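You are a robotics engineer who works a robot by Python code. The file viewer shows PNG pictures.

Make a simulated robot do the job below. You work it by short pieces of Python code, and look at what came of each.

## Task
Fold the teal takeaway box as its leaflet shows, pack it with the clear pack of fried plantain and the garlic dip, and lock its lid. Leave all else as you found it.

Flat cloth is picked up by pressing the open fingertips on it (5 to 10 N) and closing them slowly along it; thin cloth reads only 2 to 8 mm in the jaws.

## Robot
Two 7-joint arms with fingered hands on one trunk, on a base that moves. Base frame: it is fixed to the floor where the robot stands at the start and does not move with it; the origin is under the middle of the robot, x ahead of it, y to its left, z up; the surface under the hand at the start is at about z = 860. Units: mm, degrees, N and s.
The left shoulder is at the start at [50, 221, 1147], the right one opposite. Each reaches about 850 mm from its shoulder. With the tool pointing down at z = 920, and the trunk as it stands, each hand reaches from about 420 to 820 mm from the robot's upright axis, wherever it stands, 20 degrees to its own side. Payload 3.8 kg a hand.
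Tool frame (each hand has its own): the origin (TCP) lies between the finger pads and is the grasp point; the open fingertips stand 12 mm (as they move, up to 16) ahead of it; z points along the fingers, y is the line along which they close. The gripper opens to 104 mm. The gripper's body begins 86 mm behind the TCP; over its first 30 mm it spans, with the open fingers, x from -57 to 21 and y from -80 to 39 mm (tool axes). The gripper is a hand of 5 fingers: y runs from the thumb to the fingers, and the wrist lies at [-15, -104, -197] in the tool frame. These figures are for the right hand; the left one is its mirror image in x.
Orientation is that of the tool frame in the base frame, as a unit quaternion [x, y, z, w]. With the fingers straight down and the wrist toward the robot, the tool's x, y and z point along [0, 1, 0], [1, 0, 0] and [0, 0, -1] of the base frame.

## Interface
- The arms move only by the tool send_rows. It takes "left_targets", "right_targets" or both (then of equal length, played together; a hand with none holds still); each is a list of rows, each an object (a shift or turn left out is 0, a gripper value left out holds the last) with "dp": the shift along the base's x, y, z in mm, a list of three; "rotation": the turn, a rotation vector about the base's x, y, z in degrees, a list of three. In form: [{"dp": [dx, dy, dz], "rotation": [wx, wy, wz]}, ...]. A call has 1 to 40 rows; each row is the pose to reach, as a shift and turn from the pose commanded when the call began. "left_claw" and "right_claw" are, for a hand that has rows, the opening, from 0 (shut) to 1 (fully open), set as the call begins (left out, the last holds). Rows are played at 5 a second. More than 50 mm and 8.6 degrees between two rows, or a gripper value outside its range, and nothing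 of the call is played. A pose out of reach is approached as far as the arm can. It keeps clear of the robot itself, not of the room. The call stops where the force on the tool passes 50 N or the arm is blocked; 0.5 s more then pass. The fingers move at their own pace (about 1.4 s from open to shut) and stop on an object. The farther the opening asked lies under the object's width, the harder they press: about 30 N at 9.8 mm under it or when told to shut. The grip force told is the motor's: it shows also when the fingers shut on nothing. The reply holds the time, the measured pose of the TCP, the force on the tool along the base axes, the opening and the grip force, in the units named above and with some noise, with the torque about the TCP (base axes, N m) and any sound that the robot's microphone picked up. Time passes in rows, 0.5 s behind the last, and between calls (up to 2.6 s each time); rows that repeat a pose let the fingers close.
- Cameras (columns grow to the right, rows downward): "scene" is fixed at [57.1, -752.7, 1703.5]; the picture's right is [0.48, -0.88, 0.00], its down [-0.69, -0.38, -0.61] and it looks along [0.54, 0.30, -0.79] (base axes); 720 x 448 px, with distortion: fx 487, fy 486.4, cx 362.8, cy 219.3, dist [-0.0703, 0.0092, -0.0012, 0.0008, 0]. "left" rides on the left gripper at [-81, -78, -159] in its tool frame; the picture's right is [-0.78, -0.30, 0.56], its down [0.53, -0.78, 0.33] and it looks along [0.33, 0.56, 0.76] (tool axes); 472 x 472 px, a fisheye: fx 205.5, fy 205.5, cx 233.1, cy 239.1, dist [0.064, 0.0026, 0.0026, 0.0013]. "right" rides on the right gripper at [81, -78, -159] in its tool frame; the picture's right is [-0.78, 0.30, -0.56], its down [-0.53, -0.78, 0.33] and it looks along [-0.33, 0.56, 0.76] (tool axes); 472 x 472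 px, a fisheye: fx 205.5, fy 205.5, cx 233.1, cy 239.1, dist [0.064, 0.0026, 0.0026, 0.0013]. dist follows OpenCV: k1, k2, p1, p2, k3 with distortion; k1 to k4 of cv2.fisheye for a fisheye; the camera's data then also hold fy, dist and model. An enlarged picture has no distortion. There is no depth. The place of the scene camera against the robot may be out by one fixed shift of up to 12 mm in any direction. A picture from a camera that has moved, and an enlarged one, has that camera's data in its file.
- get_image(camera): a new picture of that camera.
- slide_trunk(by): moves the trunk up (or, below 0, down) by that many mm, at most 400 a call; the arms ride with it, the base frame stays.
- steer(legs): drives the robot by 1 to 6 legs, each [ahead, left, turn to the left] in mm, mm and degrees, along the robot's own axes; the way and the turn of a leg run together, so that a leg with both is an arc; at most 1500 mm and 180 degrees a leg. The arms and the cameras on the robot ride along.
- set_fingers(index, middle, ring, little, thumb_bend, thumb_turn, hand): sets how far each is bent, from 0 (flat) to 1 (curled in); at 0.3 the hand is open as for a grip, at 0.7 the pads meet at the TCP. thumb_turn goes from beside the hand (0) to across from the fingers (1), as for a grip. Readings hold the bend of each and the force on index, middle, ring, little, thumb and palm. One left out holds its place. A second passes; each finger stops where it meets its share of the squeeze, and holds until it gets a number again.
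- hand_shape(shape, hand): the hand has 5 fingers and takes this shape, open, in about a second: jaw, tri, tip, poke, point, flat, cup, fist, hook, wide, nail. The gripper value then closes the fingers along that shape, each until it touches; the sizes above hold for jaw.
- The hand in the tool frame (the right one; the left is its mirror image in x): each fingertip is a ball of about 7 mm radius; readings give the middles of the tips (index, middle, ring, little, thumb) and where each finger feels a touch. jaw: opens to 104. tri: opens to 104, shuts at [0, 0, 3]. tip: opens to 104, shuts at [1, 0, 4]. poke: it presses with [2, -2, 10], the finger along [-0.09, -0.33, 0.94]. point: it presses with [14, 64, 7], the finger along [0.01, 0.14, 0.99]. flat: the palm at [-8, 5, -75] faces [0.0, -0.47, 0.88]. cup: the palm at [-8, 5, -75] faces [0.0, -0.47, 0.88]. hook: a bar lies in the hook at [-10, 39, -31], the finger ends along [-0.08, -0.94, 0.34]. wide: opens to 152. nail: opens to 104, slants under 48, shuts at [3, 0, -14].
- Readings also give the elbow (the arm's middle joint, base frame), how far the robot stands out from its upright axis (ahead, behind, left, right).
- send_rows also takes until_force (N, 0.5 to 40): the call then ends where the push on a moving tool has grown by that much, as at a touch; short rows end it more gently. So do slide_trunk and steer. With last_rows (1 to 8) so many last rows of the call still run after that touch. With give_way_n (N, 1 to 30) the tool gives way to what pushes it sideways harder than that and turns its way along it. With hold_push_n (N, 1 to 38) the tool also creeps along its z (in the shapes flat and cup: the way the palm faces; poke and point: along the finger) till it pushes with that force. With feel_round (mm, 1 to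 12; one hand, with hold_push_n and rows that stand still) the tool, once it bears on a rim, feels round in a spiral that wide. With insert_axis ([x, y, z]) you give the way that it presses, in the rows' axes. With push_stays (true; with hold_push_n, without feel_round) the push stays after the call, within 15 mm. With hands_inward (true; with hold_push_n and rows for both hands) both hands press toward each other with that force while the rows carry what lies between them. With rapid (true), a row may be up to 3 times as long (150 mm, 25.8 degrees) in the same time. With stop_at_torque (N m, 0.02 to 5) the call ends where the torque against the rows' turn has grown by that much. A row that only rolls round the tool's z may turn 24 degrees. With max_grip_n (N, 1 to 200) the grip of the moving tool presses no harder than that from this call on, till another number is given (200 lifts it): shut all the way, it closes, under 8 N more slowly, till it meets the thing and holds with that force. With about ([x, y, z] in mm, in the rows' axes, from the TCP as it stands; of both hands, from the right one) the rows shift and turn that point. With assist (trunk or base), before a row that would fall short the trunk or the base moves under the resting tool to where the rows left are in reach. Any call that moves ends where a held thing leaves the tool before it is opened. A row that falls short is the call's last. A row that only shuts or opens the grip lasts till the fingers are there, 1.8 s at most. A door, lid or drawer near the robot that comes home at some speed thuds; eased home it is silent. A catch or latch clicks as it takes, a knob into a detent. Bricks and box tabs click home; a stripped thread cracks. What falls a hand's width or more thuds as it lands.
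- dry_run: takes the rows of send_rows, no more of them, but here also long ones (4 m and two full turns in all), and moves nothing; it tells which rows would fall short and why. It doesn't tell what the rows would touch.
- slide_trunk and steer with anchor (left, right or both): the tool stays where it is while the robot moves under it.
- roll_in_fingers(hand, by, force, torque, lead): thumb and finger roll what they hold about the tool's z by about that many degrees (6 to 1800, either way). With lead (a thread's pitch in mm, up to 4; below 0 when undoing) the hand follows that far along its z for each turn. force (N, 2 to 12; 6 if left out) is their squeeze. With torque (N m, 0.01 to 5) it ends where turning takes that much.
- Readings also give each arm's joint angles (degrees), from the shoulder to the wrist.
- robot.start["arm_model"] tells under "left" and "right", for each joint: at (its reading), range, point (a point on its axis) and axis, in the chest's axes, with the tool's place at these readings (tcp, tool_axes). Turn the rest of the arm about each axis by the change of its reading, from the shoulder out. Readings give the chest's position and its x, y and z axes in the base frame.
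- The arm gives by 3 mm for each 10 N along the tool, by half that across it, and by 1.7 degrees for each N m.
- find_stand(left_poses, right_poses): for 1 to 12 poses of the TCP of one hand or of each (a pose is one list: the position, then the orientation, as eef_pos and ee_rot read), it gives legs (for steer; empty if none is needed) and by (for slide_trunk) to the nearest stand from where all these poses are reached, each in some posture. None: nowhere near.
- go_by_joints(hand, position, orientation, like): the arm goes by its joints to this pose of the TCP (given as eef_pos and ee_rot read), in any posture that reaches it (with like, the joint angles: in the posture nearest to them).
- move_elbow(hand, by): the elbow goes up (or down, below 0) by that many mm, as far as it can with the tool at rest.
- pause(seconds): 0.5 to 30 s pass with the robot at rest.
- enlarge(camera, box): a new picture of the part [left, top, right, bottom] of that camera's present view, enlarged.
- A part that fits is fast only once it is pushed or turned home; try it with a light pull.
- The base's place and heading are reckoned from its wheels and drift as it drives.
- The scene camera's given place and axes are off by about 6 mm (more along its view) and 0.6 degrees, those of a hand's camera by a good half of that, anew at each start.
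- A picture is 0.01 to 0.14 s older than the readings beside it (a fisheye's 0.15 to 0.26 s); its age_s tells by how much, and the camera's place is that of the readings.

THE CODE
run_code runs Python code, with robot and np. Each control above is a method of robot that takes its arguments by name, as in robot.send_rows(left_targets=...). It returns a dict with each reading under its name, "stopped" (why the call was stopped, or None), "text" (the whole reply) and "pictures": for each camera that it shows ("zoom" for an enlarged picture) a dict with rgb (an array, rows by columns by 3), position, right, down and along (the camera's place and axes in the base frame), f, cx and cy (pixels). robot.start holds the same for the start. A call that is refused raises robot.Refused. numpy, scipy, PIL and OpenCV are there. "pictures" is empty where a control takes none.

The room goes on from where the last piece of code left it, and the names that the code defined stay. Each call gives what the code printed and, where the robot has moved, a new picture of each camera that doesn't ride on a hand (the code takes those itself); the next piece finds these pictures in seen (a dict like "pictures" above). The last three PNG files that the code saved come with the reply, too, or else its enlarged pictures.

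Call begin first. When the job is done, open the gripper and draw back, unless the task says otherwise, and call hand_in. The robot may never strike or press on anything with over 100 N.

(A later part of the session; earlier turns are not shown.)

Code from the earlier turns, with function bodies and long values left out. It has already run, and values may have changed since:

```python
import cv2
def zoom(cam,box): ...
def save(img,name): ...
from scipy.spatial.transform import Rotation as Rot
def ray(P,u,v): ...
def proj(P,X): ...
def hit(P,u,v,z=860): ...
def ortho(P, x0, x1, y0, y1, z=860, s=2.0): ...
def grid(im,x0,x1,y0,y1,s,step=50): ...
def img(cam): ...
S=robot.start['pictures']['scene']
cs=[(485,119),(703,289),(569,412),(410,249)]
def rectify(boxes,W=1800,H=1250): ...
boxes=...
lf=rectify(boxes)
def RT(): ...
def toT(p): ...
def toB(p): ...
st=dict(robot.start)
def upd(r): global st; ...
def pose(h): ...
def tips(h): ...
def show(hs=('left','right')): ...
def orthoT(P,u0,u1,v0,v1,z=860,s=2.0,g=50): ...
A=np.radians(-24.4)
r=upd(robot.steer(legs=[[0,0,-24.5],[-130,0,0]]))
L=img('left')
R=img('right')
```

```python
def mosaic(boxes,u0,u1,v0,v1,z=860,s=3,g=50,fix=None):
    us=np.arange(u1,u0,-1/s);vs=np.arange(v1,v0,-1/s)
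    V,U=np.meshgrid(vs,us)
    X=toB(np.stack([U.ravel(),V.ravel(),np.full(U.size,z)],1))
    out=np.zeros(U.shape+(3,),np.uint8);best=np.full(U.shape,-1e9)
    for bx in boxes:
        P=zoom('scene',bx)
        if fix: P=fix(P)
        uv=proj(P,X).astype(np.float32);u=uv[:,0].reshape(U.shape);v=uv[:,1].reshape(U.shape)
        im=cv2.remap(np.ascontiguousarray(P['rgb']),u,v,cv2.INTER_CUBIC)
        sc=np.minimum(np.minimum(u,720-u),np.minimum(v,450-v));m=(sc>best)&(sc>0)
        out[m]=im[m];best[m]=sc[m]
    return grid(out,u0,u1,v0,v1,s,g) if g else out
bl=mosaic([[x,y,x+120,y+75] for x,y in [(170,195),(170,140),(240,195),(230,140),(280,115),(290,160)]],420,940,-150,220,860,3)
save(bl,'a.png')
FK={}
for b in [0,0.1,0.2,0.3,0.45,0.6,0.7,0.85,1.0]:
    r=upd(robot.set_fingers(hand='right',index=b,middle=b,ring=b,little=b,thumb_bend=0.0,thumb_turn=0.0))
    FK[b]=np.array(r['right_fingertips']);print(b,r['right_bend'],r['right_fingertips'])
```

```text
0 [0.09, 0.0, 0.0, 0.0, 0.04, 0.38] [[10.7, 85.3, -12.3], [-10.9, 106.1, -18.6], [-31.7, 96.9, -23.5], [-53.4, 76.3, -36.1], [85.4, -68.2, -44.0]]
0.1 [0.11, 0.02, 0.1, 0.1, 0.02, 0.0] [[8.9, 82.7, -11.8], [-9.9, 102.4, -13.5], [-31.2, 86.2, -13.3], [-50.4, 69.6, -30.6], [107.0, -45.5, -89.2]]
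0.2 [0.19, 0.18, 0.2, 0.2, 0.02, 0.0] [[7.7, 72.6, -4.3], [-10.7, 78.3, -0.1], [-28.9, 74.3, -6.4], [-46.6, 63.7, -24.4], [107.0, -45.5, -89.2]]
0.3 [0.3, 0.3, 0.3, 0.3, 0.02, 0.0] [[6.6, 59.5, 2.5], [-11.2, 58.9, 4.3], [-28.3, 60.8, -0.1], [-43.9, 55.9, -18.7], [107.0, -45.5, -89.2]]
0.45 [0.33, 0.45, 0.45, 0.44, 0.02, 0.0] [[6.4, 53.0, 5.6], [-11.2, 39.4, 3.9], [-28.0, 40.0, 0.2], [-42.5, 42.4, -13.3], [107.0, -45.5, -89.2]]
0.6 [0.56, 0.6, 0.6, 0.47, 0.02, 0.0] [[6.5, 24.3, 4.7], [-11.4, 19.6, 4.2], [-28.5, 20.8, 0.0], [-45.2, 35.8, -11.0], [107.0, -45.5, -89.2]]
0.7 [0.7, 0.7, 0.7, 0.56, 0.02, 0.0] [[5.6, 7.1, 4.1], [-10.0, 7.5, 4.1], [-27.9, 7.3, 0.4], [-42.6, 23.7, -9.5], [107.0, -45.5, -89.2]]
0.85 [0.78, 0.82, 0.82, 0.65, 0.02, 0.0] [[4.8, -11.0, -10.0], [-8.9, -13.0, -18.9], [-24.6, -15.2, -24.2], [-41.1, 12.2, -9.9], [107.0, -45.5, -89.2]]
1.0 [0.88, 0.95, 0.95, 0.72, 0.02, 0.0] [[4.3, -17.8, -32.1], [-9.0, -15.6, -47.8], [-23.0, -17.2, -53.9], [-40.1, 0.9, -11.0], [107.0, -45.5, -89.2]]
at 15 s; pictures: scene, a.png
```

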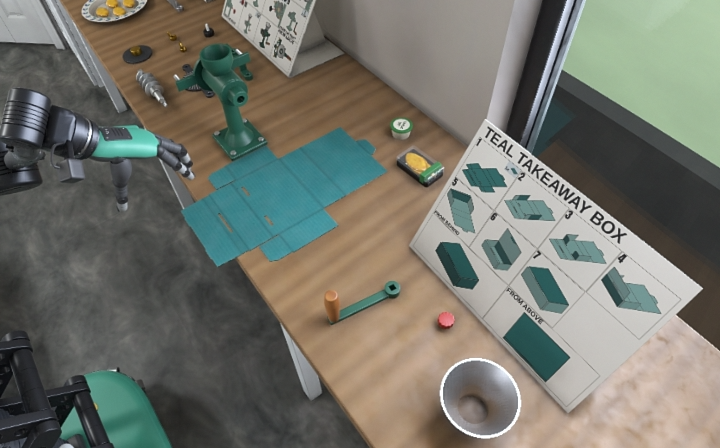

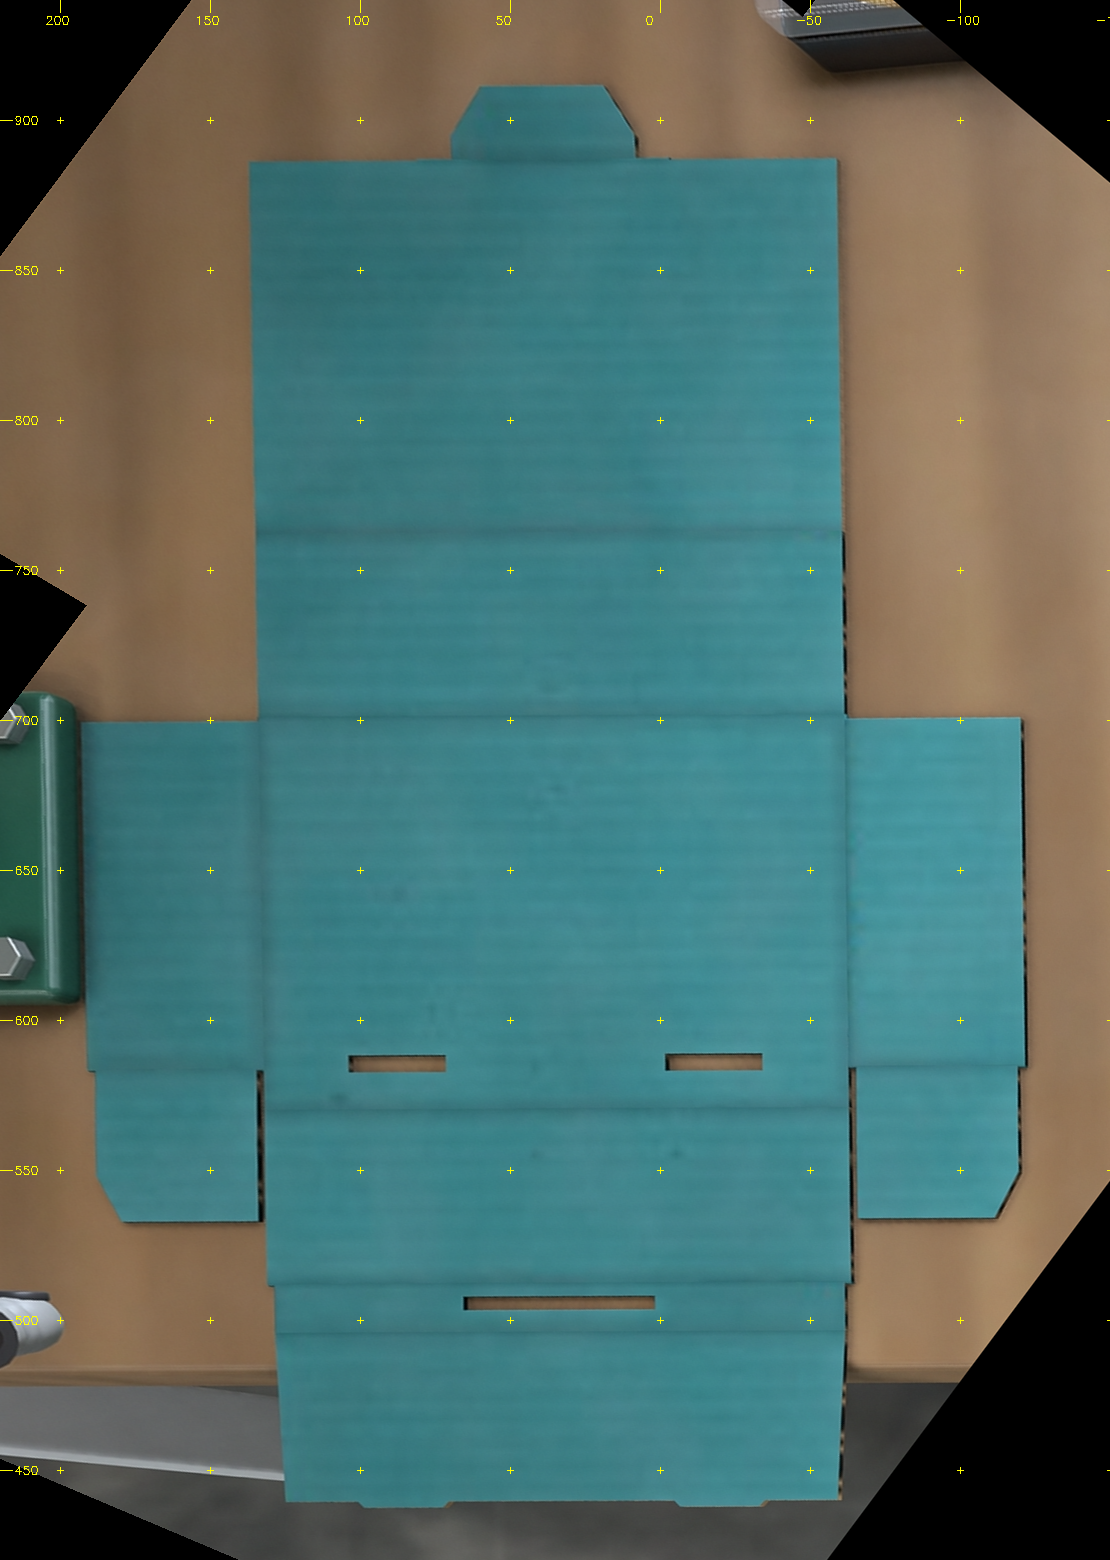

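```python
from scipy.spatial.transform import Slerp
DOWN=Rot.from_matrix(np.array([[0,1,0],[1,0,0],[0,0,-1.]]).T)
def rx(a): return Rot.from_rotvec([np.radians(a),0,0])
def ry(a): return Rot.from_rotvec([0,np.radians(a),0])
def rz(a): return Rot.from_rotvec([0,0,np.radians(a)])
def ori(tilt=0,yaw=0,roll=0):
    # tilt: tool z leans forward from straight down; roll: about the forward axis; yaw: to the left
    return rz(yaw)*rx(roll)*ry(-tilt)*DOWN
cmd={h:pose(h) for h in('left','right')}
def sync(h=None):
    for k in ([h] if h else ('left','right')): cmd[k]=pose(k)
def densify(start,wps,step,astep,pt=None,nmin=None):
    # waypoints (pos of point pt in tool frame, Rot) -> TCP poses
    pt=np.zeros(3) if pt is None else np.array(pt,float)
    p0,R0=start;q0=p0+R0.apply(pt);out=[]
    for i,(q1,R1) in enumerate(wps):
        q1=np.array(q1,float)
        if R1 is None: R1=R0
        d=max(np.linalg.norm(q1-q0),np.linalg.norm((q1-R1.apply(pt))-(q0-R0.apply(pt))))
        rv=(R1*R0.inv()).as_rotvec();a=np.degrees(np.linalg.norm(rv))
        n=int(max(1,np.ceil(d/step-1e-6),np.ceil(a/astep-1e-6)))
        for k in range(1,n+1):
            Rk=Rot.from_rotvec(rv*k/n)*R0
            out.append((q0+(q1-q0)*k/n-Rk.apply(pt),Rk))
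        q0,R0=q1,R1
    return out
def rows_of(start,ps):
    p0,R0=start
    return [{'dp':[float(x) for x in toB(p-p0)],'rotation':[float(x) for x in np.degrees(toB((R_*R0.inv()).as_rotvec()))]} for p,R_ in ps]
def extra(r):
    keys=('time','left_','right_','trunk travel','robot x','stands out','chest')
    return [l for l in r['text'].split('\n') if l.strip() and not l.startswith(keys)]
def play(paths,claw=None,quiet=False,**kw):
    n=max(len(p) for p in paths.values())
    paths={h:p+[p[-1]]*(n-len(p)) for h,p in paths.items()}
    for i in range(0,n,40):
        a={h+'_targets':rows_of(cmd[h],p[i:i+40]) for h,p in paths.items()}
        if claw is not None and i==0:
            for h in paths:
                c=claw.get(h) if isinstance(claw,dict) else claw
                if c is not None: a[h+'_claw']=float(c)
        r=upd(robot.send_rows(**a,**kw))
        ex=extra(r)
        if ex: print('  >>',' | '.join(ex))
        for h,p in paths.items():
            tgt=p[min(i+40,n)-1];m=pose(h)
            F=np.linalg.norm(st[h+'_contact_force'])
            if r['stopped'] or 'hold_push_n' in kw or 'give_way_n' in kw or F<1.0 or np.linalg.norm(tgt[0]-m[0])>3+0.4*F:
                cmd[h]=m
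                if not r['stopped'] and 'hold_push_n' not in kw and np.linalg.norm(tgt[0]-m[0])>3: print('  !! off target',h,m[0]-tgt[0])
            else: cmd[h]=tgt
        if r['stopped']: break
    if not quiet: show(tuple(paths))
    return r
def mv(h,wps,step=30,astep=7,pt=None,hold=0,**kw):
    if isinstance(wps,tuple): wps=[wps]
    ps=densify(cmd[h],wps,step,astep,pt); ps+= [ps[-1]]*hold
    return play({h:ps},**kw)
def dry(h,wps,pt=None):
    if isinstance(wps,tuple): wps=[wps]
    ps=densify(cmd[h],wps,150,30,pt)
    r=robot.dry_run(**{h+'_targets':rows_of(cmd[h],ps[:40])});print(r['text'])
def rel(h,d,**kw):
    return mv(h,(cmd[h][0]+np.array(d,float),cmd[h][1]),**kw)
def shape(h,s):
    r=upd(robot.hand_shape(shape=s,hand=h));print(h,s,r[h+'_bend'],r[h+'_fingertips'],extra(r))
def fing(h,**k):
    r=upd(robot.set_fingers(hand=h,**k));print(h,r[h+'_bend'],r[h+'_fingertips'],r[h+'_finger forces'],extra(r))
def wait(s=1):
    r=upd(robot.pause(seconds=s));return r
shape('right','jaw')
dry('right',((380,-230,1050),ori(28)))
dry('left',((400,100,1050),ori(20)))
```

```text
right jaw [0.32, 0.31, 0.3, 0.3, 0.34, 0.96] [[5.6, 56.0, 4.0], [-10.6, 58.3, 4.1], [-27.4, 58.8, -0.2], [-43.1, 57.0, -18.5], [2.3, -60.1, 0.7]] []
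every row is in reach
right fingertips at the last pose, as now bent (base frame): [[300.0, -382.0, 1073.0], [294.0, -398.0, 1074.0], [287.0, -412.0, 1078.0], [271.0, -422.0, 1094.0], [204.0, -343.0, 1021.0]]
every row is in reach
left fingertips at the last pose, as now bent (base frame): [[452.0, -102.0, 1068.0], [461.0, -87.0, 1067.0], [467.0, -72.0, 1071.0], [465.0, -54.0, 1088.0], [354.0, -51.0, 1029.0]]
at 16 s; pictures: scene
```

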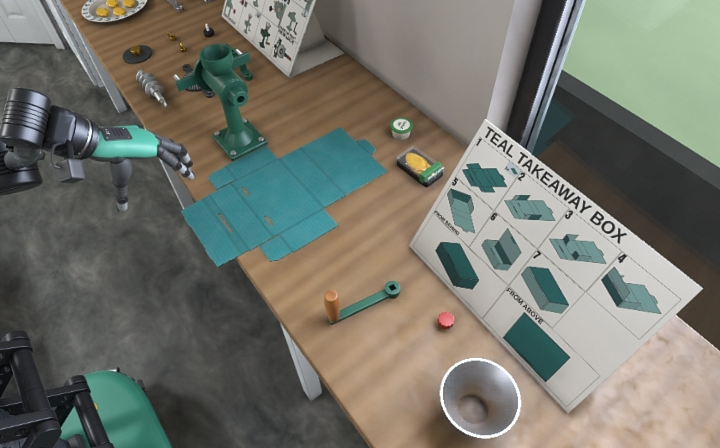

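```python
mv('left',((400,130,1080),ori(20)))
mv('right',((430,-150,1000),ori(28)))
def hz(h,w=130,off=(0,0,-40)):
    p,R_=pose(h);uv=proj(S,toB(p+R_.apply(off)))[0]
    return zoom('scene',[int(max(0,uv[0]-w/2)),int(max(0,uv[1]-w*0.3125)),int(max(0,uv[0]-w/2)+w),int(max(0,uv[1]-w*0.3125)+w*0.625)])
ims=[]
for s in ['point','poke','flat']:
    shape('right',s);wait(1);print(st['right_fingertips'],st['right_bend']);ims.append(hz('right',170)['rgb'])
shape('right','point');fing('right',index=0);wait(1);print(st['right_fingertips'],st['right_bend']);ims.append(hz('right',170)['rgb'])
save(np.vstack([np.hstack(ims[:2]),np.hstack(ims[2:])]),'a.png')
L=img('left');R=img('right')
save(np.hstack([L['rgb'],R['rgb']]),'b.png')
```

```text
>> left joints allow a turn about the tool's z of: [230.0, -130.0]
left p [ 399.3  131.8 1079.7] y [0.94, 0.0, 0.35] z [0.35, 0.0, -0.94] F [ 0.2 -0.2 -1. ] open 104.0 ff [0.0, 0.0, 0.0, 0.0, 0.0, 0.1] J [67, 42, -42, 127, 32, -97, 54] elb [136, 402, 1047]
 t 19.2 stopped None
  >> right joints allow a turn about the tool's z of: [90.0, -230.0]
right p [ 427.5 -150.2 1000.8] y [0.89, 0.0, 0.46] z [0.46, -0.0, -0.89] F [-0.3  0.2  0.6] open 96.7 ff [0.0, 0.1, 0.0, 0.0, 0.1, 0.1] J [45, 42, -37, 128, 12, -80, 50] elb [77, -403, 977]
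 t 22.5 stopped None
right point [0.25, 0.97, 0.97, 0.96, 1.0, 0.59] [[14.1, 67.9, -3.7], [-9.8, -8.4, -51.1], [-25.3, -11.1, -58.0], [-37.9, -11.0, -61.1], [17.3, 32.6, -27.6]] []
[[12.2, 63.6, 0.2], [-9.6, -6.7, -56.4], [-25.1, -10.1, -63.2], [-37.0, -9.1, -67.0], [18.0, 31.1, -27.5]] [0.29, 1.0, 1.0, 1.0, 0.99, 0.87]
right poke [0.69, 0.91, 0.92, 0.92, 1.0, 0.95] [[1.9, 3.6, 4.4], [-9.4, -2.9, -46.1], [-24.3, -7.0, -50.1], [-38.4, -9.2, -55.8], [9.4, 0.8, -38.7]] []
[[1.6, 1.4, 3.7], [-9.0, -3.8, -46.9], [-24.4, -8.5, -55.0], [-37.3, -7.5, -62.6], [6.1, -2.5, -41.0]] [0.71, 0.93, 0.95, 0.96, 1.0, 1.0]
right flat [0.03, 0.05, 0.04, 0.14, 0.35, 0.24] [[10.6, 93.9, -21.7], [-11.1, 100.1, -12.8], [-32.5, 94.5, -18.8], [-53.1, 68.3, -27.9], [43.9, 53.5, -46.9]] []
[[11.7, 96.5, -24.7], [-11.3, 106.5, -20.0], [-32.8, 97.9, -24.0], [-55.1, 75.7, -35.8], [40.1, 55.6, -46.6]] [0.01, 0.0, 0.0, 0.01, 0.7, 0.0]
right point [0.28, 0.96, 0.96, 0.96, 0.93, 0.61] [[14.1, 64.0, -0.1], [-10.3, -8.3, -52.6], [-25.0, -9.6, -57.0], [-39.1, -11.1, -61.9], [18.6, 33.4, -27.9]] []
right [0.04, 1.0, 1.0, 1.0, 1.0, 0.87] [[11.0, 93.0, -21.0], [-10.0, -7.8, -57.0], [-25.2, -10.0, -62.8], [-37.1, -9.5, -67.2], [17.7, 31.7, -25.9]] [0.1, 0.0, 0.0, 0.1, 0.0, 0.1] []
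[[11.7, 97.1, -24.9], [-10.0, -7.8, -57.0], [-25.2, -10.0, -62.8], [-37.1, -9.5, -67.2], [17.7, 31.7, -25.9]] [0.0, 1.0, 1.0, 1.0, 1.0, 0.87]
at 32 s; pictures: scene, a.png, b.png
```

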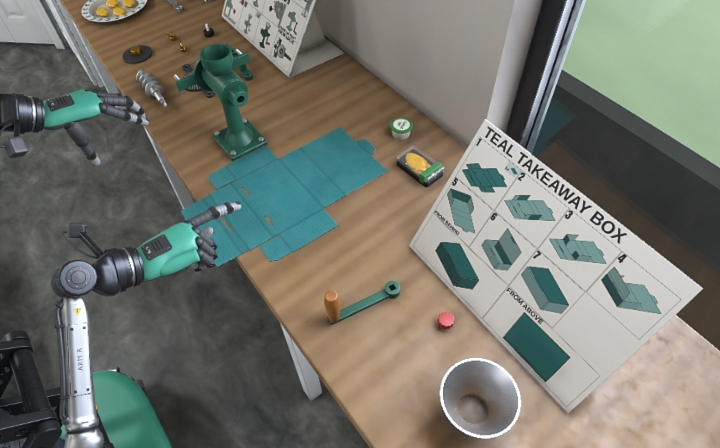

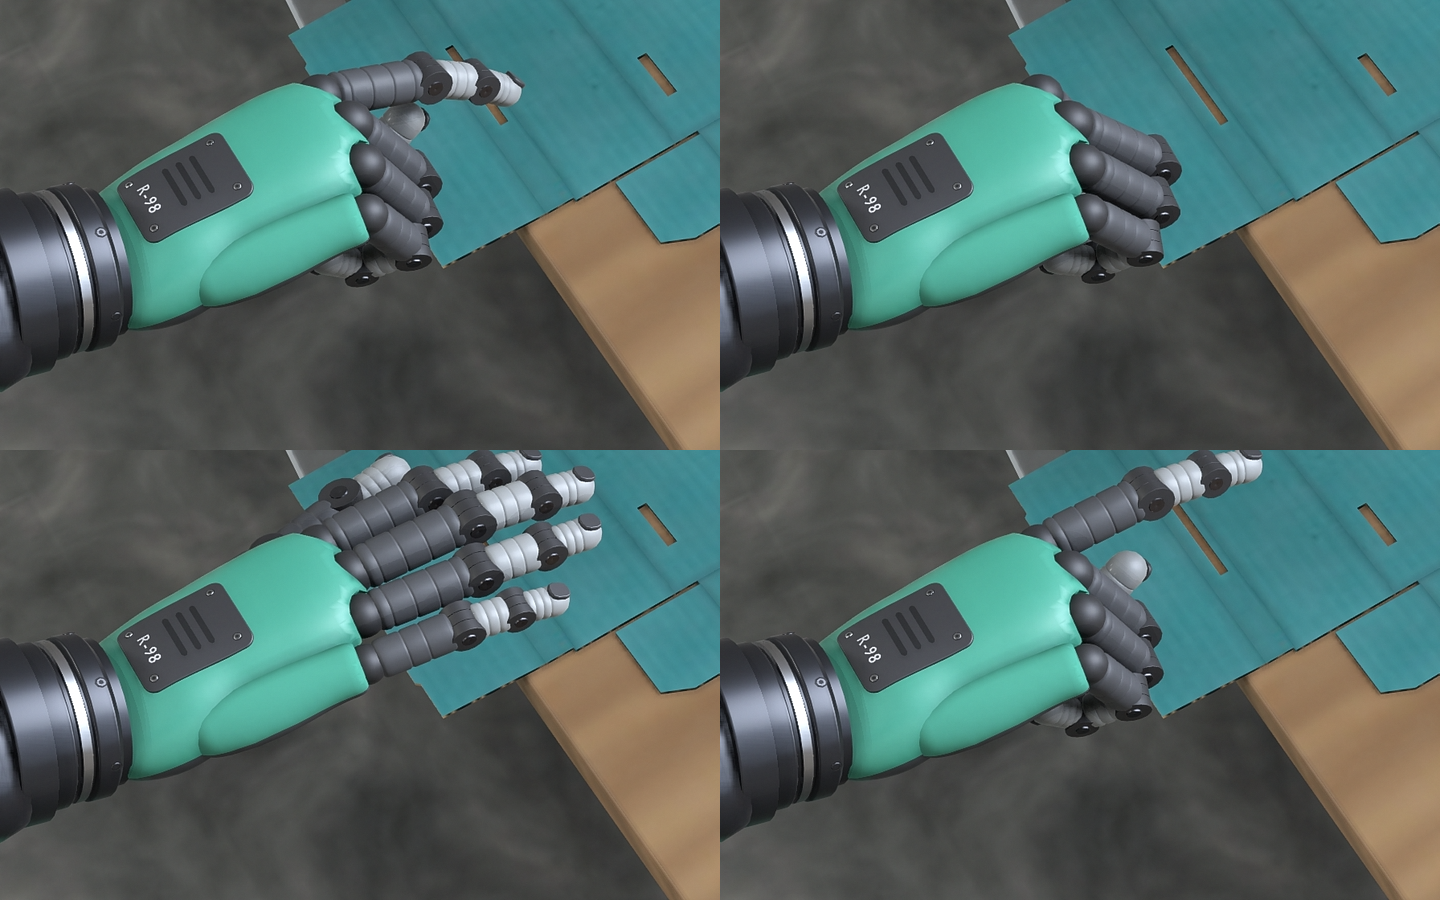

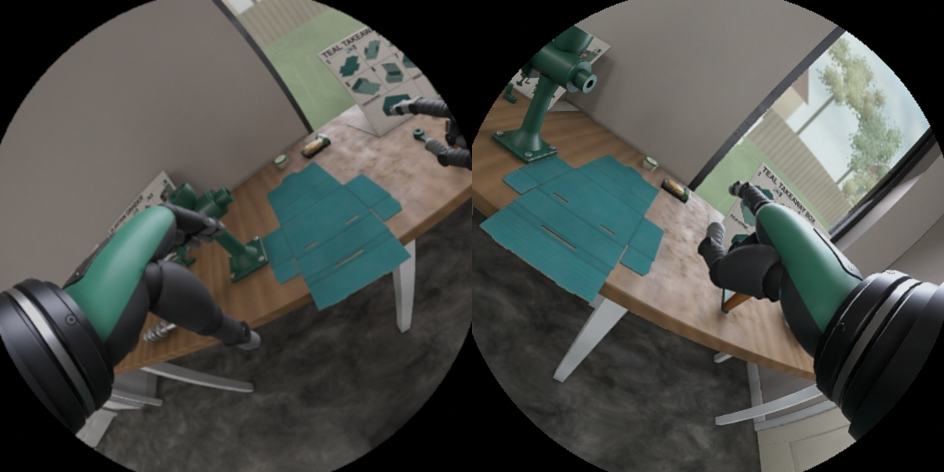

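```python
def play(paths,claw=None,quiet=False,**kw):
    n=max(len(p) for p in paths.values())
    paths={h:p+[p[-1]]*(n-len(p)) for h,p in paths.items()}
    for i in range(0,n,40):
        a={h+'_targets':rows_of(cmd[h],p[i:i+40]) for h,p in paths.items()}
        if claw is not None and i==0:
            for h in paths:
                c=claw.get(h) if isinstance(claw,dict) else claw
                if c is not None: a[h+'_claw']=float(c)
        r=upd(robot.send_rows(**a,**kw))
        ex=[e for e in extra(r) if 'joints allow' not in e]
        if ex: print('  >>',' | '.join(ex))
        for h,p in paths.items():
            tgt=p[min(i+40,n)-1];m=pose(h)
            F=np.linalg.norm(st[h+'_contact_force'])
            if r['stopped'] or 'hold_push_n' in kw or 'give_way_n' in kw: cmd[h]=m
            elif np.linalg.norm(tgt[0]-m[0])>5+0.4*F:
                cmd[h]=m;print('  !! off target',h,m[0]-tgt[0])
            else: cmd[h]=tgt
        if r['stopped']: break
    if not quiet: show(tuple(paths))
    return r
wait(1);sync();show()
IT=np.array(st['right_fingertips'][0])
cal=[];ims=[]
for q in [(480,-150,960),(480,20,960),(620,0,950),(720,-100,950),(620,-150,1050),(520,0,1080)]:
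    mv('right',(q,ori(28)),pt=IT,hold=2,quiet=True);wait(0.5)
    t=tips('right')[0];print(t)
    uv=proj(S,toB(t))[0]
    P=zoom('scene',[int(uv[0]-60),int(uv[1]-37),int(uv[0]+60),int(uv[1]+38)])
    c=proj(P,toB(t))[0];cal.append((t,P,c))
    x0,y0=int(c[0])-100,int(c[1])-100
    im=cv2.resize(P['rgb'][y0:y0+200,x0:x0+200],None,fx=2.5,fy=2.5,interpolation=cv2.INTER_CUBIC)
    rad=7*P['f']/((toB(t)-P['position'])@P['along'])*2.5
    cv2.circle(im,(250,250),int(rad),(255,0,0),1)
    ims.append(im)
save(np.vstack([np.hstack(ims[:3]),np.hstack(ims[3:])]),'a.png')
```

```text
left p [ 399.7  129.6 1080.9] y [0.94, 0.0, 0.34] z [0.34, 0.0, -0.94] F [-0.3  0.9  0.5] open 104.0 ff [0.1, 0.0, 0.0, 0.1, 0.0, 0.0] J [68, 42, -42, 127, 32, -97, 54] elb [133, 401, 1048]
right p [ 427.9 -150.1 1000.3] y [0.89, 0.0, 0.46] z [0.46, -0.0, -0.89] F [-0.7 -0.6 -0.7] open 50.1 ff [0.0, 0.0, 0.0, 0.0, 0.0, 0.1] J [45, 43, -37, 128, 12, -80, 50] elb [77, -403, 977]
 t 33.4 stopped None
[ 481.3 -150.3  960.7]
[481.3  21.  960. ]
[620.9   1.3 950.3]
[720.4 -99.7 949.9]
[ 621.3 -148.7 1050.1]
[ 521.6   -0.8 1078.3]
at 47 s; pictures: scene, a.png
```

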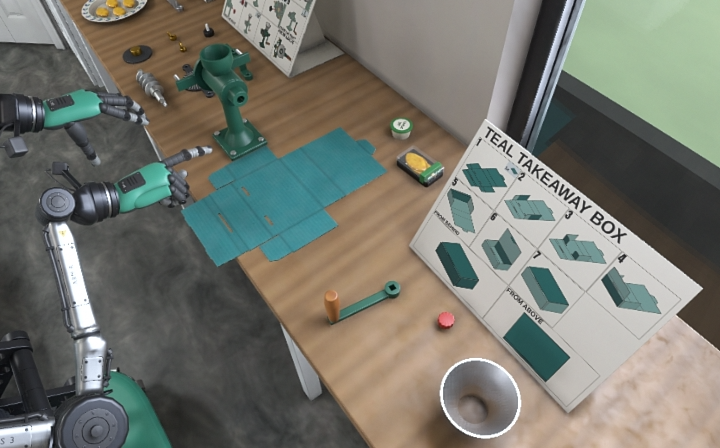

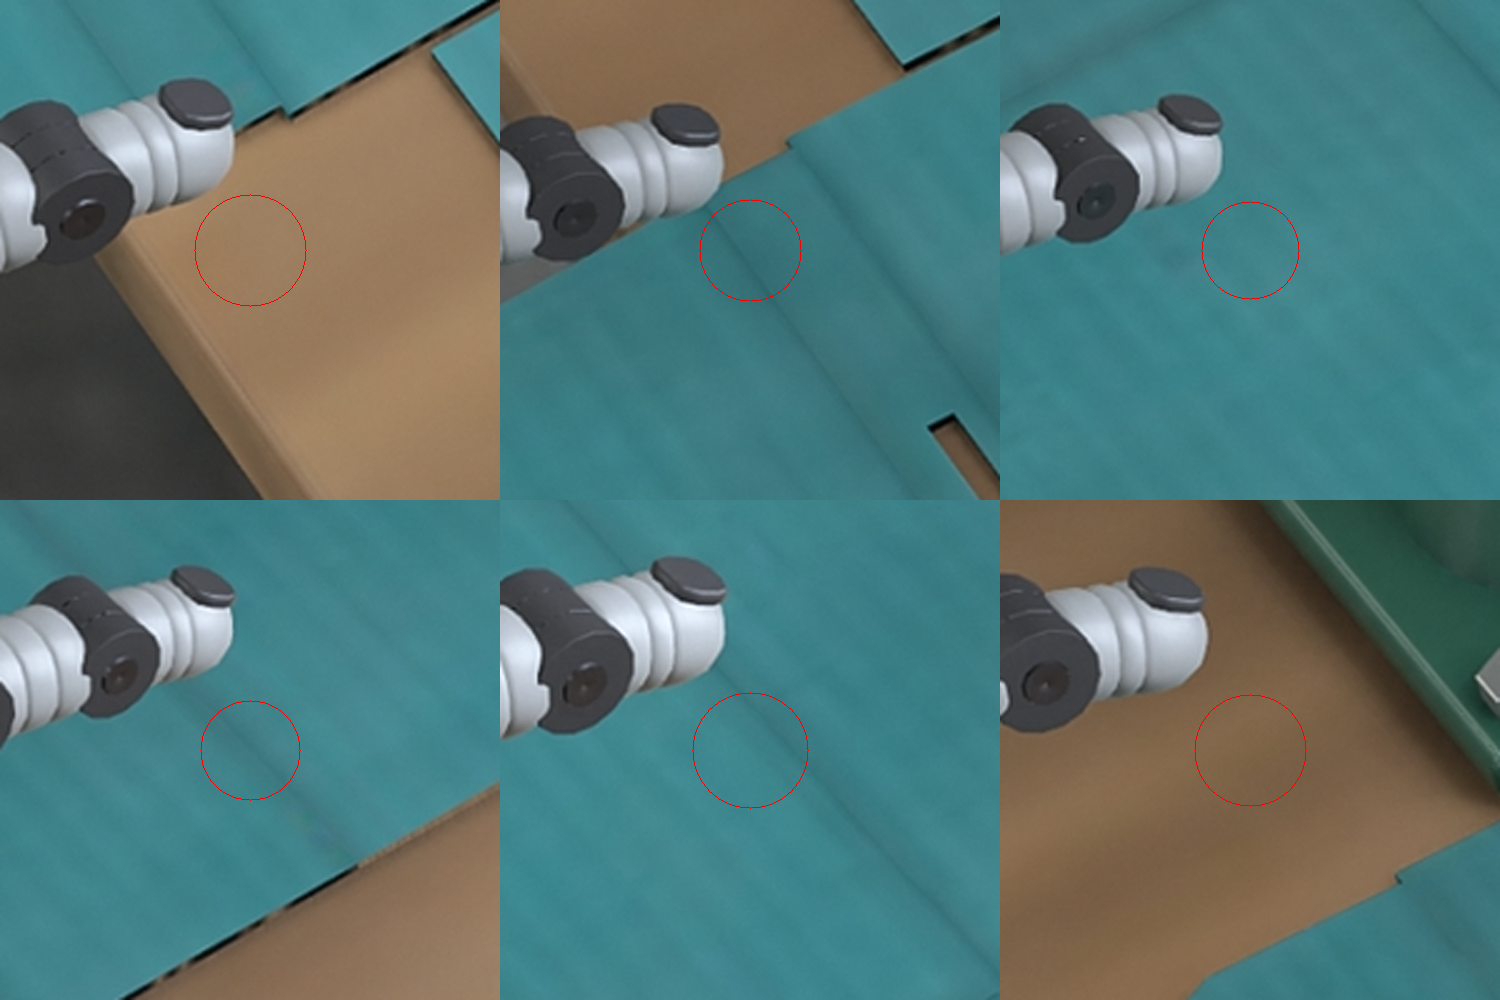

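```python
from scipy.optimize import least_squares
obs=[(180,149),(173,167),(174,155),(185,131),(168,129),(153,138)]
def corr(P,x):
    Q=dict(P);Rr=Rot.from_rotvec(np.radians(x[3:6]))
    Q['position']=P['position']+x[:3]
    for k in('right','down','along'):Q[k]=Rr.apply(P[k])
    return Q
calpts=[(t,P,np.array([int(c[0])-100+(o[0]+.5)/2.5-.5,int(c[1])-100+(o[1]+.5)/2.5-.5])) for (t,P,c),o in zip(cal,obs)]
def res(x):
    e=[(proj(corr(P,x),toB(t))[0]-o)/2 for t,P,o in calpts]
    return np.concatenate(e+[x[:3]/10,x[3:]/0.6])
sol=least_squares(res,np.zeros(6));XS=sol.x;print(np.round(XS,2).tolist(),res(XS)*2)
def fixS(P): return corr(P,XS)
shape('right','jaw');wait(1)
print(st['right_fingertips'])
mv('right',((600,-200,960),ori(0)),hold=1)
shape('right','poke');wait(1.5);print(st['right_fingertips'])
```

```text
[-1.34, -10.08, -14.61, 0.36, 0.37, -0.6] [-0.   0.1 -1.2 -1.7  0.6 -2.1 -0.4  2.   0.7 -0.9  0.2  2.7 -0.3 -2.  -2.9  1.2  1.2 -2. ]
right jaw [0.31, 0.33, 0.34, 0.42, 0.32, 0.96] [[5.9, 59.5, 1.8], [-10.8, 55.8, 4.7], [-27.6, 53.9, 1.3], [-44.0, 46.3, -13.8], [1.1, -54.9, 3.1]] []
[[5.3, 59.0, 3.1], [-10.9, 58.8, 3.8], [-27.7, 58.7, 0.0], [-42.8, 54.9, -17.8], [0.6, -59.9, 1.1]]
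right p [ 600.9 -200.1  959.2] y [1.0, 0.0, 0.01] z [0.01, 0.0, -1.0] F [-0.3 -0.3 -0.2] open 99.9 ff [0.1, 0.0, 0.0, 0.0, 0.0, 0.0] J [75, 18, -36, 57, 32, -76, 18] elb [193, -295, 1058]
 t 51.1 stopped None
right poke [0.69, 0.9, 0.92, 0.92, 1.0, 0.94] [[2.4, 3.6, 3.6], [-8.5, -4.5, -42.2], [-24.5, -6.8, -50.4], [-38.9, -9.2, -54.6], [11.7, 0.2, -38.1]] []
[[2.1, -0.1, 2.5], [-8.9, -4.0, -46.9], [-25.4, -6.7, -55.0], [-38.1, -7.6, -62.0], [6.1, -2.9, -40.3]]
at 54 s; pictures: scene
```

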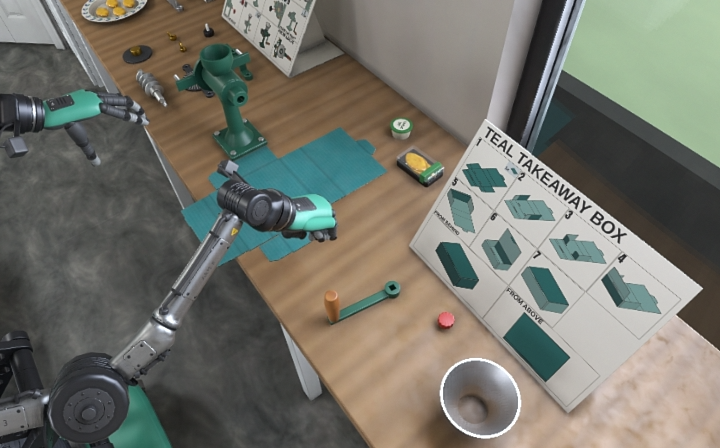

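```python
def touch(h,d,F=2,step=3,**kw):
    d=np.array(d,float)
    r=mv(h,(cmd[h][0]+d,cmd[h][1]),step=step,until_force=F,quiet=True,**kw)
    wait(0.5);show(h);print('  tips',tips(h)[[0,1,4]].round(1).tolist(),r['stopped'])
    return r
mv('right',((600,-200,885),ori(10)),hold=1)
touch('right',(0,0,-25),F=2,step=1.5)
rel('right',(0,0,25),quiet=True)
mv('right',((630,-20,885),ori(10)),hold=1)
touch('right',(0,0,-25),F=2,step=1.5)
z=hz('right',120,(0,0,0))
rel('right',(0,0,40),quiet=True)
```

```text
right p [ 601.5 -199.5  884.3] y [0.98, 0.0, 0.18] z [0.18, 0.0, -0.98] F [0.1 0.6 0. ] open 0.1 ff [0.0, 0.0, 0.0, 0.0, 0.1, 0.0] J [62, 23, -38, 68, 26, -60, 25] elb [157, -320, 1001]
 t 55.1 stopped None
  >> stopped in row 12 (right hand): the force on the tool changed by as much as was asked; the commanded pose now lies on the row's line, as far along as the tool got
right p [ 600.6 -199.4  870.2] y [0.98, 0.0, 0.18] z [0.18, 0.0, -0.98] F [-0.1 -0.   0.2] open 0.1 ff [0.0, 0.0, 0.0, 0.0, 0.0, 0.0] J [60, 23, -38, 67, 25, -59, 26] elb [153, -320, 997]
 t 58.6 stopped None
  tips [[600.0, -196.2, 868.4], [588.3, -208.4, 915.6], [589.6, -193.8, 910.1]] stopped in row 12 (right hand): the force on the tool changed by as much as was asked; the commanded pose now lies on the row's line, as far along as the tool got
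right p [630.4 -22.4 884. ] y [0.98, -0.0, 0.17] z [0.17, -0.0, -0.98] F [0.1 0.2 0.4] open 0.1 ff [0.0, 0.0, 0.0, 0.0, 0.1, 0.0] J [76, -3, -50, 38, 17, -55, 38] elb [202, -188, 1059]
 t 61.6 stopped None
  >> stopped in row 11 (right hand): the force on the tool changed by as much as was asked; the commanded pose now lies on the row's line, as far along as the tool got
right p [628.8 -21.2 871.7] y [0.98, -0.0, 0.17] z [0.17, -0.0, -0.98] F [0.6 0.1 0.2] open 0.1 ff [0.6, 0.0, 0.1, 0.0, 0.0, 0.1] J [79, -2, -60, 36, 25, -52, 42] elb [201, -190, 1063]
 t 64.7 stopped None
  tips [[629.3, -18.3, 868.3], [616.7, -30.1, 917.2], [618.7, -15.4, 911.6]] stopped in row 11 (right hand): the force on the tool changed by as much as was asked; the commanded pose now lies on the row's line, as far along as the tool got
at 66 s; pictures: scene, 096_zoom.png
```

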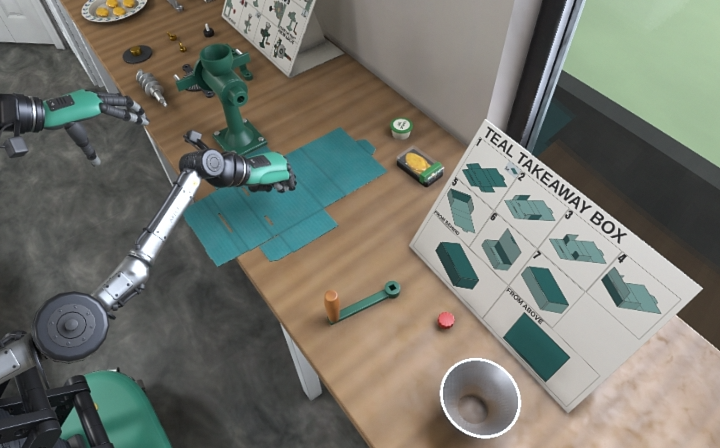

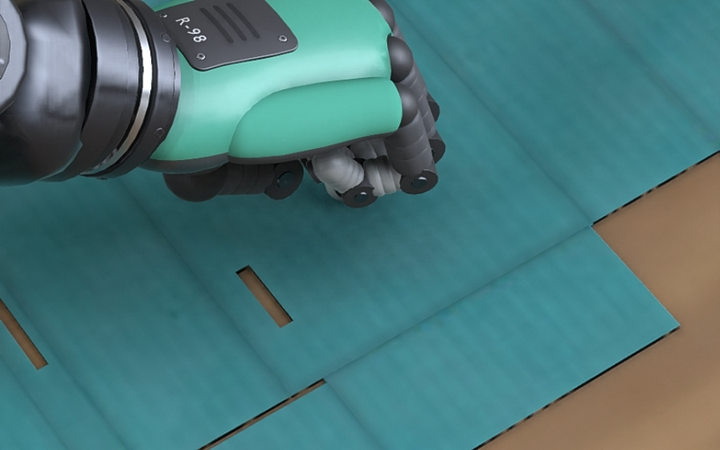

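```python
def zs(box): return fixS(zoom('scene',box))
SF=fixS(S)
shape('right','jaw');wait(1)
fing('right',thumb_turn=0.3,thumb_bend=0.6);wait(1.5);print(st['right_fingertips'],st['right_bend'])
MT=np.array(st['right_fingertips'][1])
mv('right',((675,10,900),ori(12)),pt=MT,hold=2)
print(tips('right'))
P=zs([170,110,390,270]);save(orthoT(P,420,940,-200,220,861.5,2),'a.png')
R=img('right');save(R['rgb'],'b.png')
```

```text
right jaw [0.32, 0.32, 0.35, 0.4, 0.33, 0.97] [[5.1, 54.4, 4.5], [-11.0, 56.3, 4.5], [-27.4, 51.9, 2.3], [-43.4, 48.8, -14.4], [-0.3, -57.2, 2.0]] []
right [0.3, 0.3, 0.3, 0.3, 0.6, 0.73] [[6.4, 59.2, 3.4], [-11.1, 58.8, 4.4], [-27.5, 58.5, 0.4], [-43.2, 57.1, -19.3], [43.2, -22.1, -3.2]] [0.0, 0.0, 0.0, 0.1, 0.0, 0.1] []
[[6.4, 59.2, 3.4], [-11.1, 58.8, 4.4], [-27.5, 58.5, 0.4], [-44.0, 56.6, -18.8], [81.2, -12.6, -32.3]] [0.3, 0.3, 0.3, 0.29, 0.58, 0.28]
right p [617.8  21.5 892.4] y [0.98, -0.0, 0.21] z [0.21, -0.0, -0.98] F [-0.1 -0.  -0.5] open 94.4 ff [0.0, 0.0, 0.1, 0.1, 0.1, 0.0] J [80, -4, -64, 39, 23, -55, 49] elb [201, -173, 1068]
 t 72.1 stopped None
[[676.4  27.8 901.4]
 [676.2  10.3 900.4]
 [675.   -6.1 904.3]
 [669.1 -22.5 922.7]
 [599.7 104.3 920.8]]
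at 72 s; pictures: scene, a.png, b.png
```

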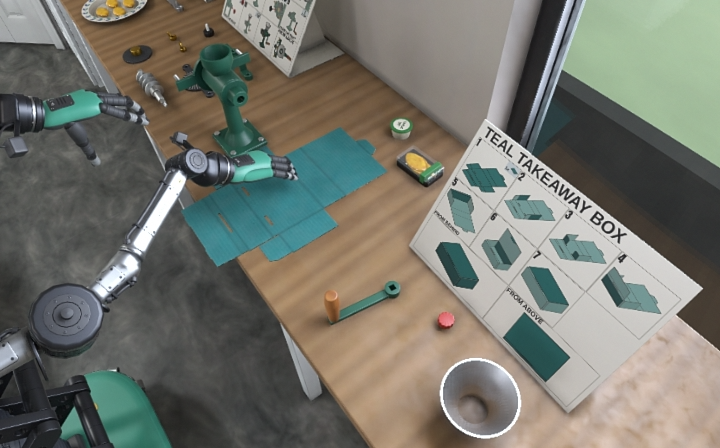

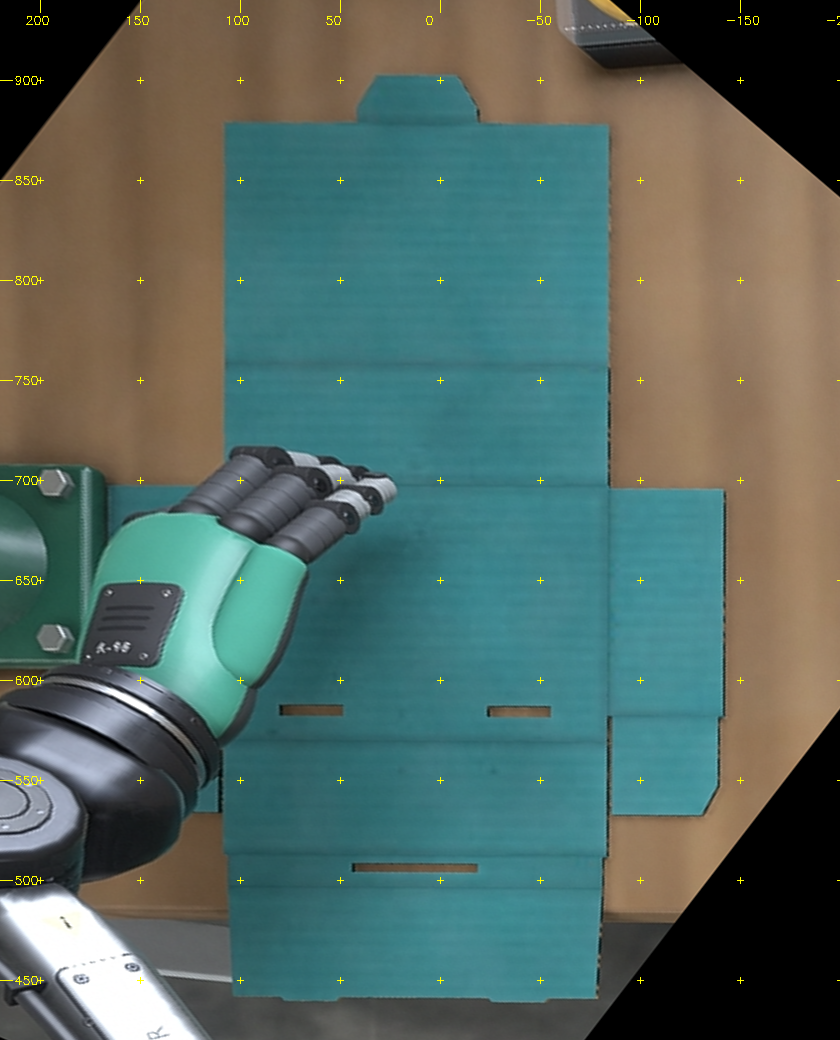

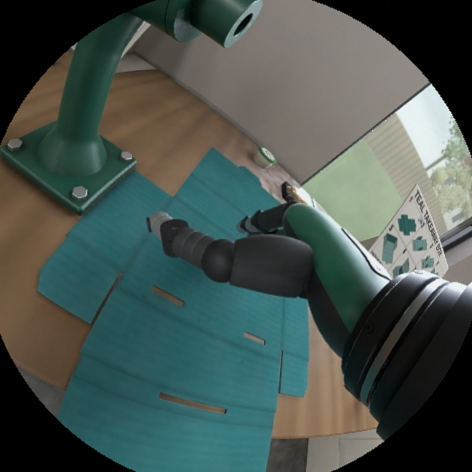

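```python
rel('right',(0,0,-22),quiet=True)
touch('right',(0,0,-18),F=3,step=1.5)
p0=tips('right')[1]
r=mv('right',(cmd['right'][0]+[-40,-25,0],cmd['right'][1]),step=5,hold_push_n=6)
print(tips('right')[1]-p0)
P=zs([150,110,390,290]);save(orthoT(P,300,900,-220,220,861.5,1.6),'a.png')
```

```text
>> stopped in row 9 (right hand): the force on the tool changed by as much as was asked; the commanded pose now lies on the row's line, as far along as the tool got
right p [619.6  20.9 860.3] y [0.98, -0.0, 0.21] z [0.21, -0.0, -0.98] F [-0.1  1.2  0.4] open 94.4 ff [0.1, 1.0, 0.1, 0.0, 0.0, 0.0] J [84, -4, -84, 35, 37, -48, 56] elb [207, -171, 1079]
 t 75.6 stopped None
  tips [[678.2, 27.1, 869.4], [678.6, 9.1, 868.5], [601.6, 103.8, 888.6]] stopped in row 9 (right hand): the force on the tool changed by as much as was asked; the commanded pose now lies on the row's line, as far along as the tool got
right p [582.2  -2.7 856.6] y [0.97, 0.01, 0.23] z [0.23, 0.0, -0.97] F [1.7 1.  5.8] open 95.2 ff [1.6, 5.0, 0.0, 0.1, 0.0, 0.0] J [82, 11, -85, 61, 30, -56, 66] elb [202, -250, 1066]
 t 78.0 stopped None
[-31.  -21.5  -1. ]
at 78 s; pictures: scene, a.png
```

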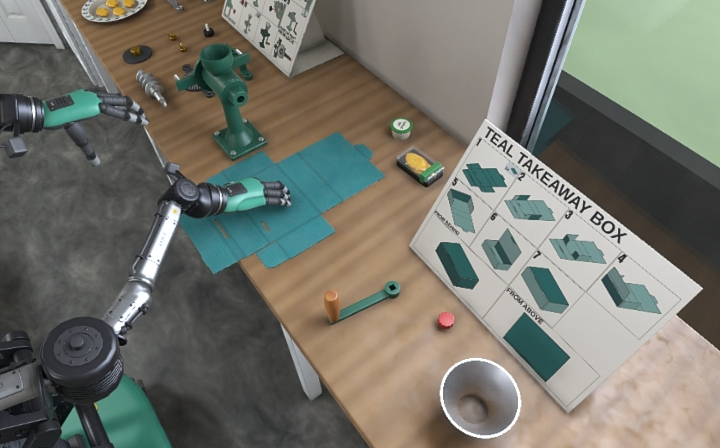

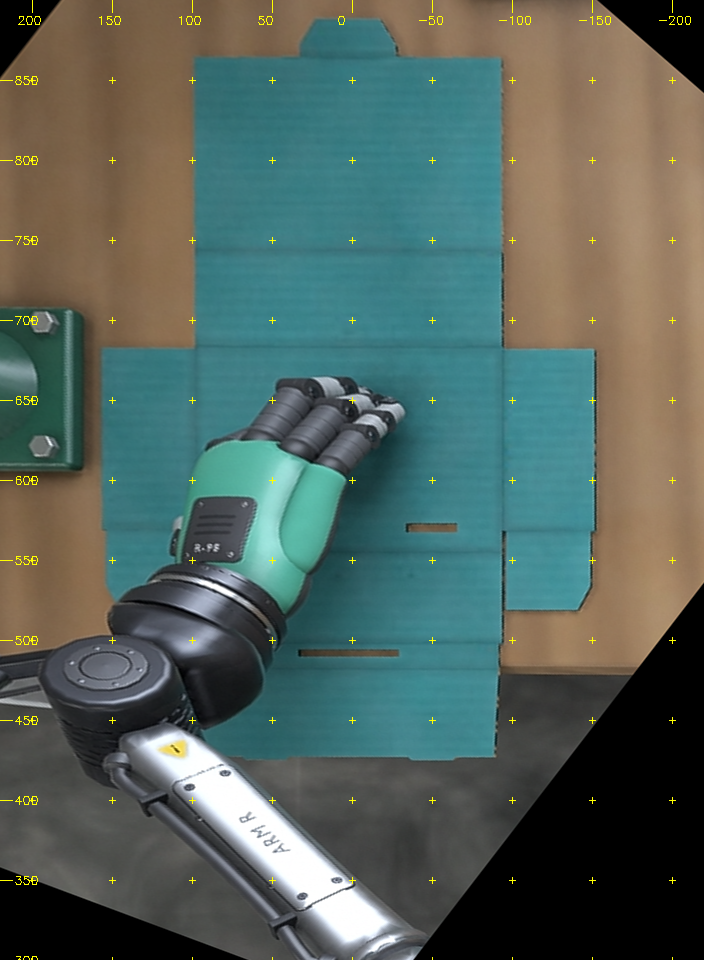

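```python
rel('right',(0,0,35),quiet=True)
fing('right',index=0.2,middle=0.22,ring=0.2,little=0.1,thumb_turn=0.0,thumb_bend=0.7);wait(1.5);print(st['right_fingertips'],st['right_bend'])
MT=np.array(st['right_fingertips'][1])
mv('right',((665,0,885),ori(24)),pt=MT,hold=2)
print(tips('right'))
```

```text
!! off target right [-0.9 -1.6 -6.8]
right [0.19, 0.22, 0.2, 0.09, 0.79, 0.22] [[7.7, 72.4, -3.9], [-11.1, 72.3, 1.3], [-28.7, 74.0, -4.8], [-50.1, 71.7, -30.0], [90.2, 12.5, -54.0]] [0.0, 0.1, 0.0, 0.0, 0.0, 0.0] []
[[7.7, 72.4, -3.9], [-11.1, 72.3, 1.3], [-28.7, 74.0, -4.8], [-50.1, 71.7, -30.0], [93.2, 8.5, -56.3]] [0.19, 0.22, 0.2, 0.09, 0.34, 0.16]
right p [598.3  12.8 858.5] y [0.91, 0.0, 0.41] z [0.41, -0.0, -0.91] F [ 0.1  0.2 -0.1] open 103.7 ff [0.0, 0.1, 0.0, 0.0, 0.1, 0.0] J [79, 9, -86, 60, 14, -53, 78] elb [198, -242, 1053]
 t 82.7 stopped None
[[662.9  20.6 891.4]
 [665.    1.8 886.7]
 [664.  -15.8 893. ]
 [651.7 -37.1 915.2]
 [583.2 105.7 914. ]]
at 83 s; pictures: scene
```

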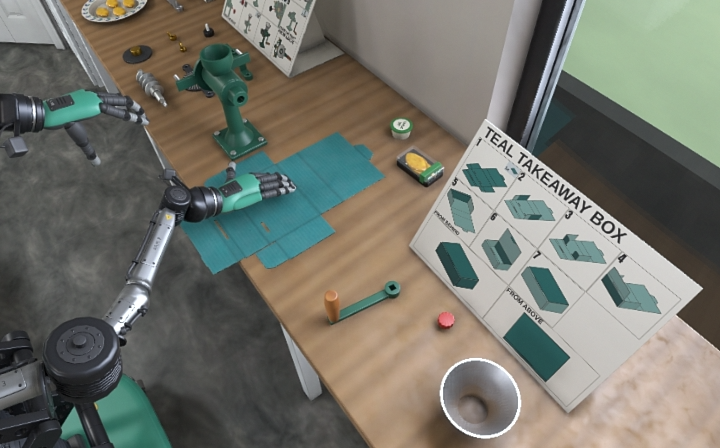

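```python
fing('right',index=0.235,middle=0.21,ring=0.24);wait(0.5);sync('right')
print(tips('right'))
touch('right',(0,0,-24),F=3,step=1.5)
p0=tips('right')[1]
r=mv('right',(cmd['right'][0]+[-40,-10,0],cmd['right'][1]),step=5,hold_push_n=6)
print(tips('right')[1]-p0, st['right_bend'])
print(r['text'])
P=zs([150,110,390,290]);save(orthoT(P,300,900,-220,220,861.5,1.6),'a.png')
```

```text
right [0.23, 0.21, 0.24, 0.09, 0.34, 0.18] [[8.2, 68.8, -2.3], [-10.7, 74.2, 1.1], [-29.2, 68.2, -3.1], [-50.1, 71.7, -30.0], [92.7, 8.8, -57.1]] [0.0, 0.0, 0.0, 0.0, 0.1, 0.1] []
[[660.2  20.8 888.3]
 [666.5   1.9 887.4]
 [659.3 -16.6 888.9]
 [651.6 -37.4 915. ]
 [583.1 105.4 913.8]]
  >> stopped in row 16 (right hand): the force on the tool changed by as much as was asked; the commanded pose now lies on the row's line, as far along as the tool got
right p [597.4  11.4 838.7] y [0.91, -0.0, 0.41] z [0.41, -0.0, -0.91] F [ 1.5 -0.6  4.1] open 102.5 ff [4.3, 0.0, 0.0, 0.1, 0.0, 0.0] J [78, 8, -88, 58, 12, -51, 81] elb [196, -236, 1047]
 t 88.4 stopped None
  tips [[657.0, 19.2, 866.0], [667.4, -0.1, 868.7], [581.8, 104.2, 894.1]] stopped in row 16 (right hand): the force on the tool changed by as much as was asked; the commanded pose now lies on the row's line, as far along as the tool got
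right p [563.4   2.7 833.1] y [0.9, 0.0, 0.43] z [0.43, -0.0, -0.9] F [2.5 0.3 7.5] open 103.2 ff [4.4, 2.0, 1.0, 0.0, 0.1, 0.1] J [76, 15, -88, 72, 7, -57, 84] elb [191, -270, 1036]
 t 90.7 stopped None
[-35.3  -8.1  -2.4] [0.21, 0.2, 0.22, 0.09, 0.34, 0.18]
time: 90.7
left_eef_pos: [416.8, -46.2, 1080.9]
left_ee_rot: [0.827, 0.535, 0.095, 0.145]
left_contact_force: [-0.6, 0.7, 0.6]
left_torque: [0.02, 0.01, 0.01]
left_opening: 104.0
left_grip_force: 0.0
left_shape: jaw
left_bend: [0.3, 0.3, 0.3, 0.3, 0.3, 0.97]
left_finger forces: [0.0, 0.0, 0.0, 0.0, 0.0, 0.1]
left_fingertips: [[-5.9, 58.5, 3.1], [11.3, 58.6, 4.1], [28.0, 59.6, -0.6], [43.0, 57.2, -18.9], [0.0, -59.7, 2.2]]
left_joint angles: [67.8, 41.5, -41.7, 127.2, 31.7, -97.6, 53.6]
left_elbow: [289.9, 308.7, 1047.6]
right_eef_pos: [514.2, -230.3, 833.1]
right_ee_rot: [0.82, 0.529, 0.117, 0.184]
right_contact_force: [2.4, -0.8, 7.5]
right_torque: [-0.2, -0.36, 0.0]
right_opening: 103.2
right_grip_force: 3.7
right_shape: fingers
right_bend: [0.21, 0.2, 0.22, 0.09, 0.34, 0.18]
right_finger forces: [4.4, 2.0, 1.0, 0.0, 0.1, 0.1]
right_fingertips: [[8.0, 71.1, -2.0], [-11.0, 76.3, -0.8], [-27.7, 70.7, -3.5], [-50.1, 71.7, -30.0], [92.7, 8.8, -57.1]]
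right_touch: [[7.9, 69.1, 1.0], [-11.2, 74.1, 3.8], [-28.0, 68.5, 0.8], -, -]
right_joint angles: [76.2, 15.0, -88.4, 71.7, 7.4, -56.9, 84.1]
right_elbow: [62.0, -324.6, 1036.4]
right joints allow a turn about the tool's z of: [70.0, -50.0]
trunk travel left (down, up): [-223.0, 233.0]
robot x, y, heading: [-121.9, 54.1, -24.6]
stands out: [769.0, 392.0, 473.0, 342.0]
chest position: [-107.3, 47.8, 1150.7]
chest axes: [[0.8999, -0.4122, -0.1425], [0.4165, 0.9092, 0.0], [0.1295, -0.0593, 0.9898]]
at 91 s; pictures: scene, a.png
```

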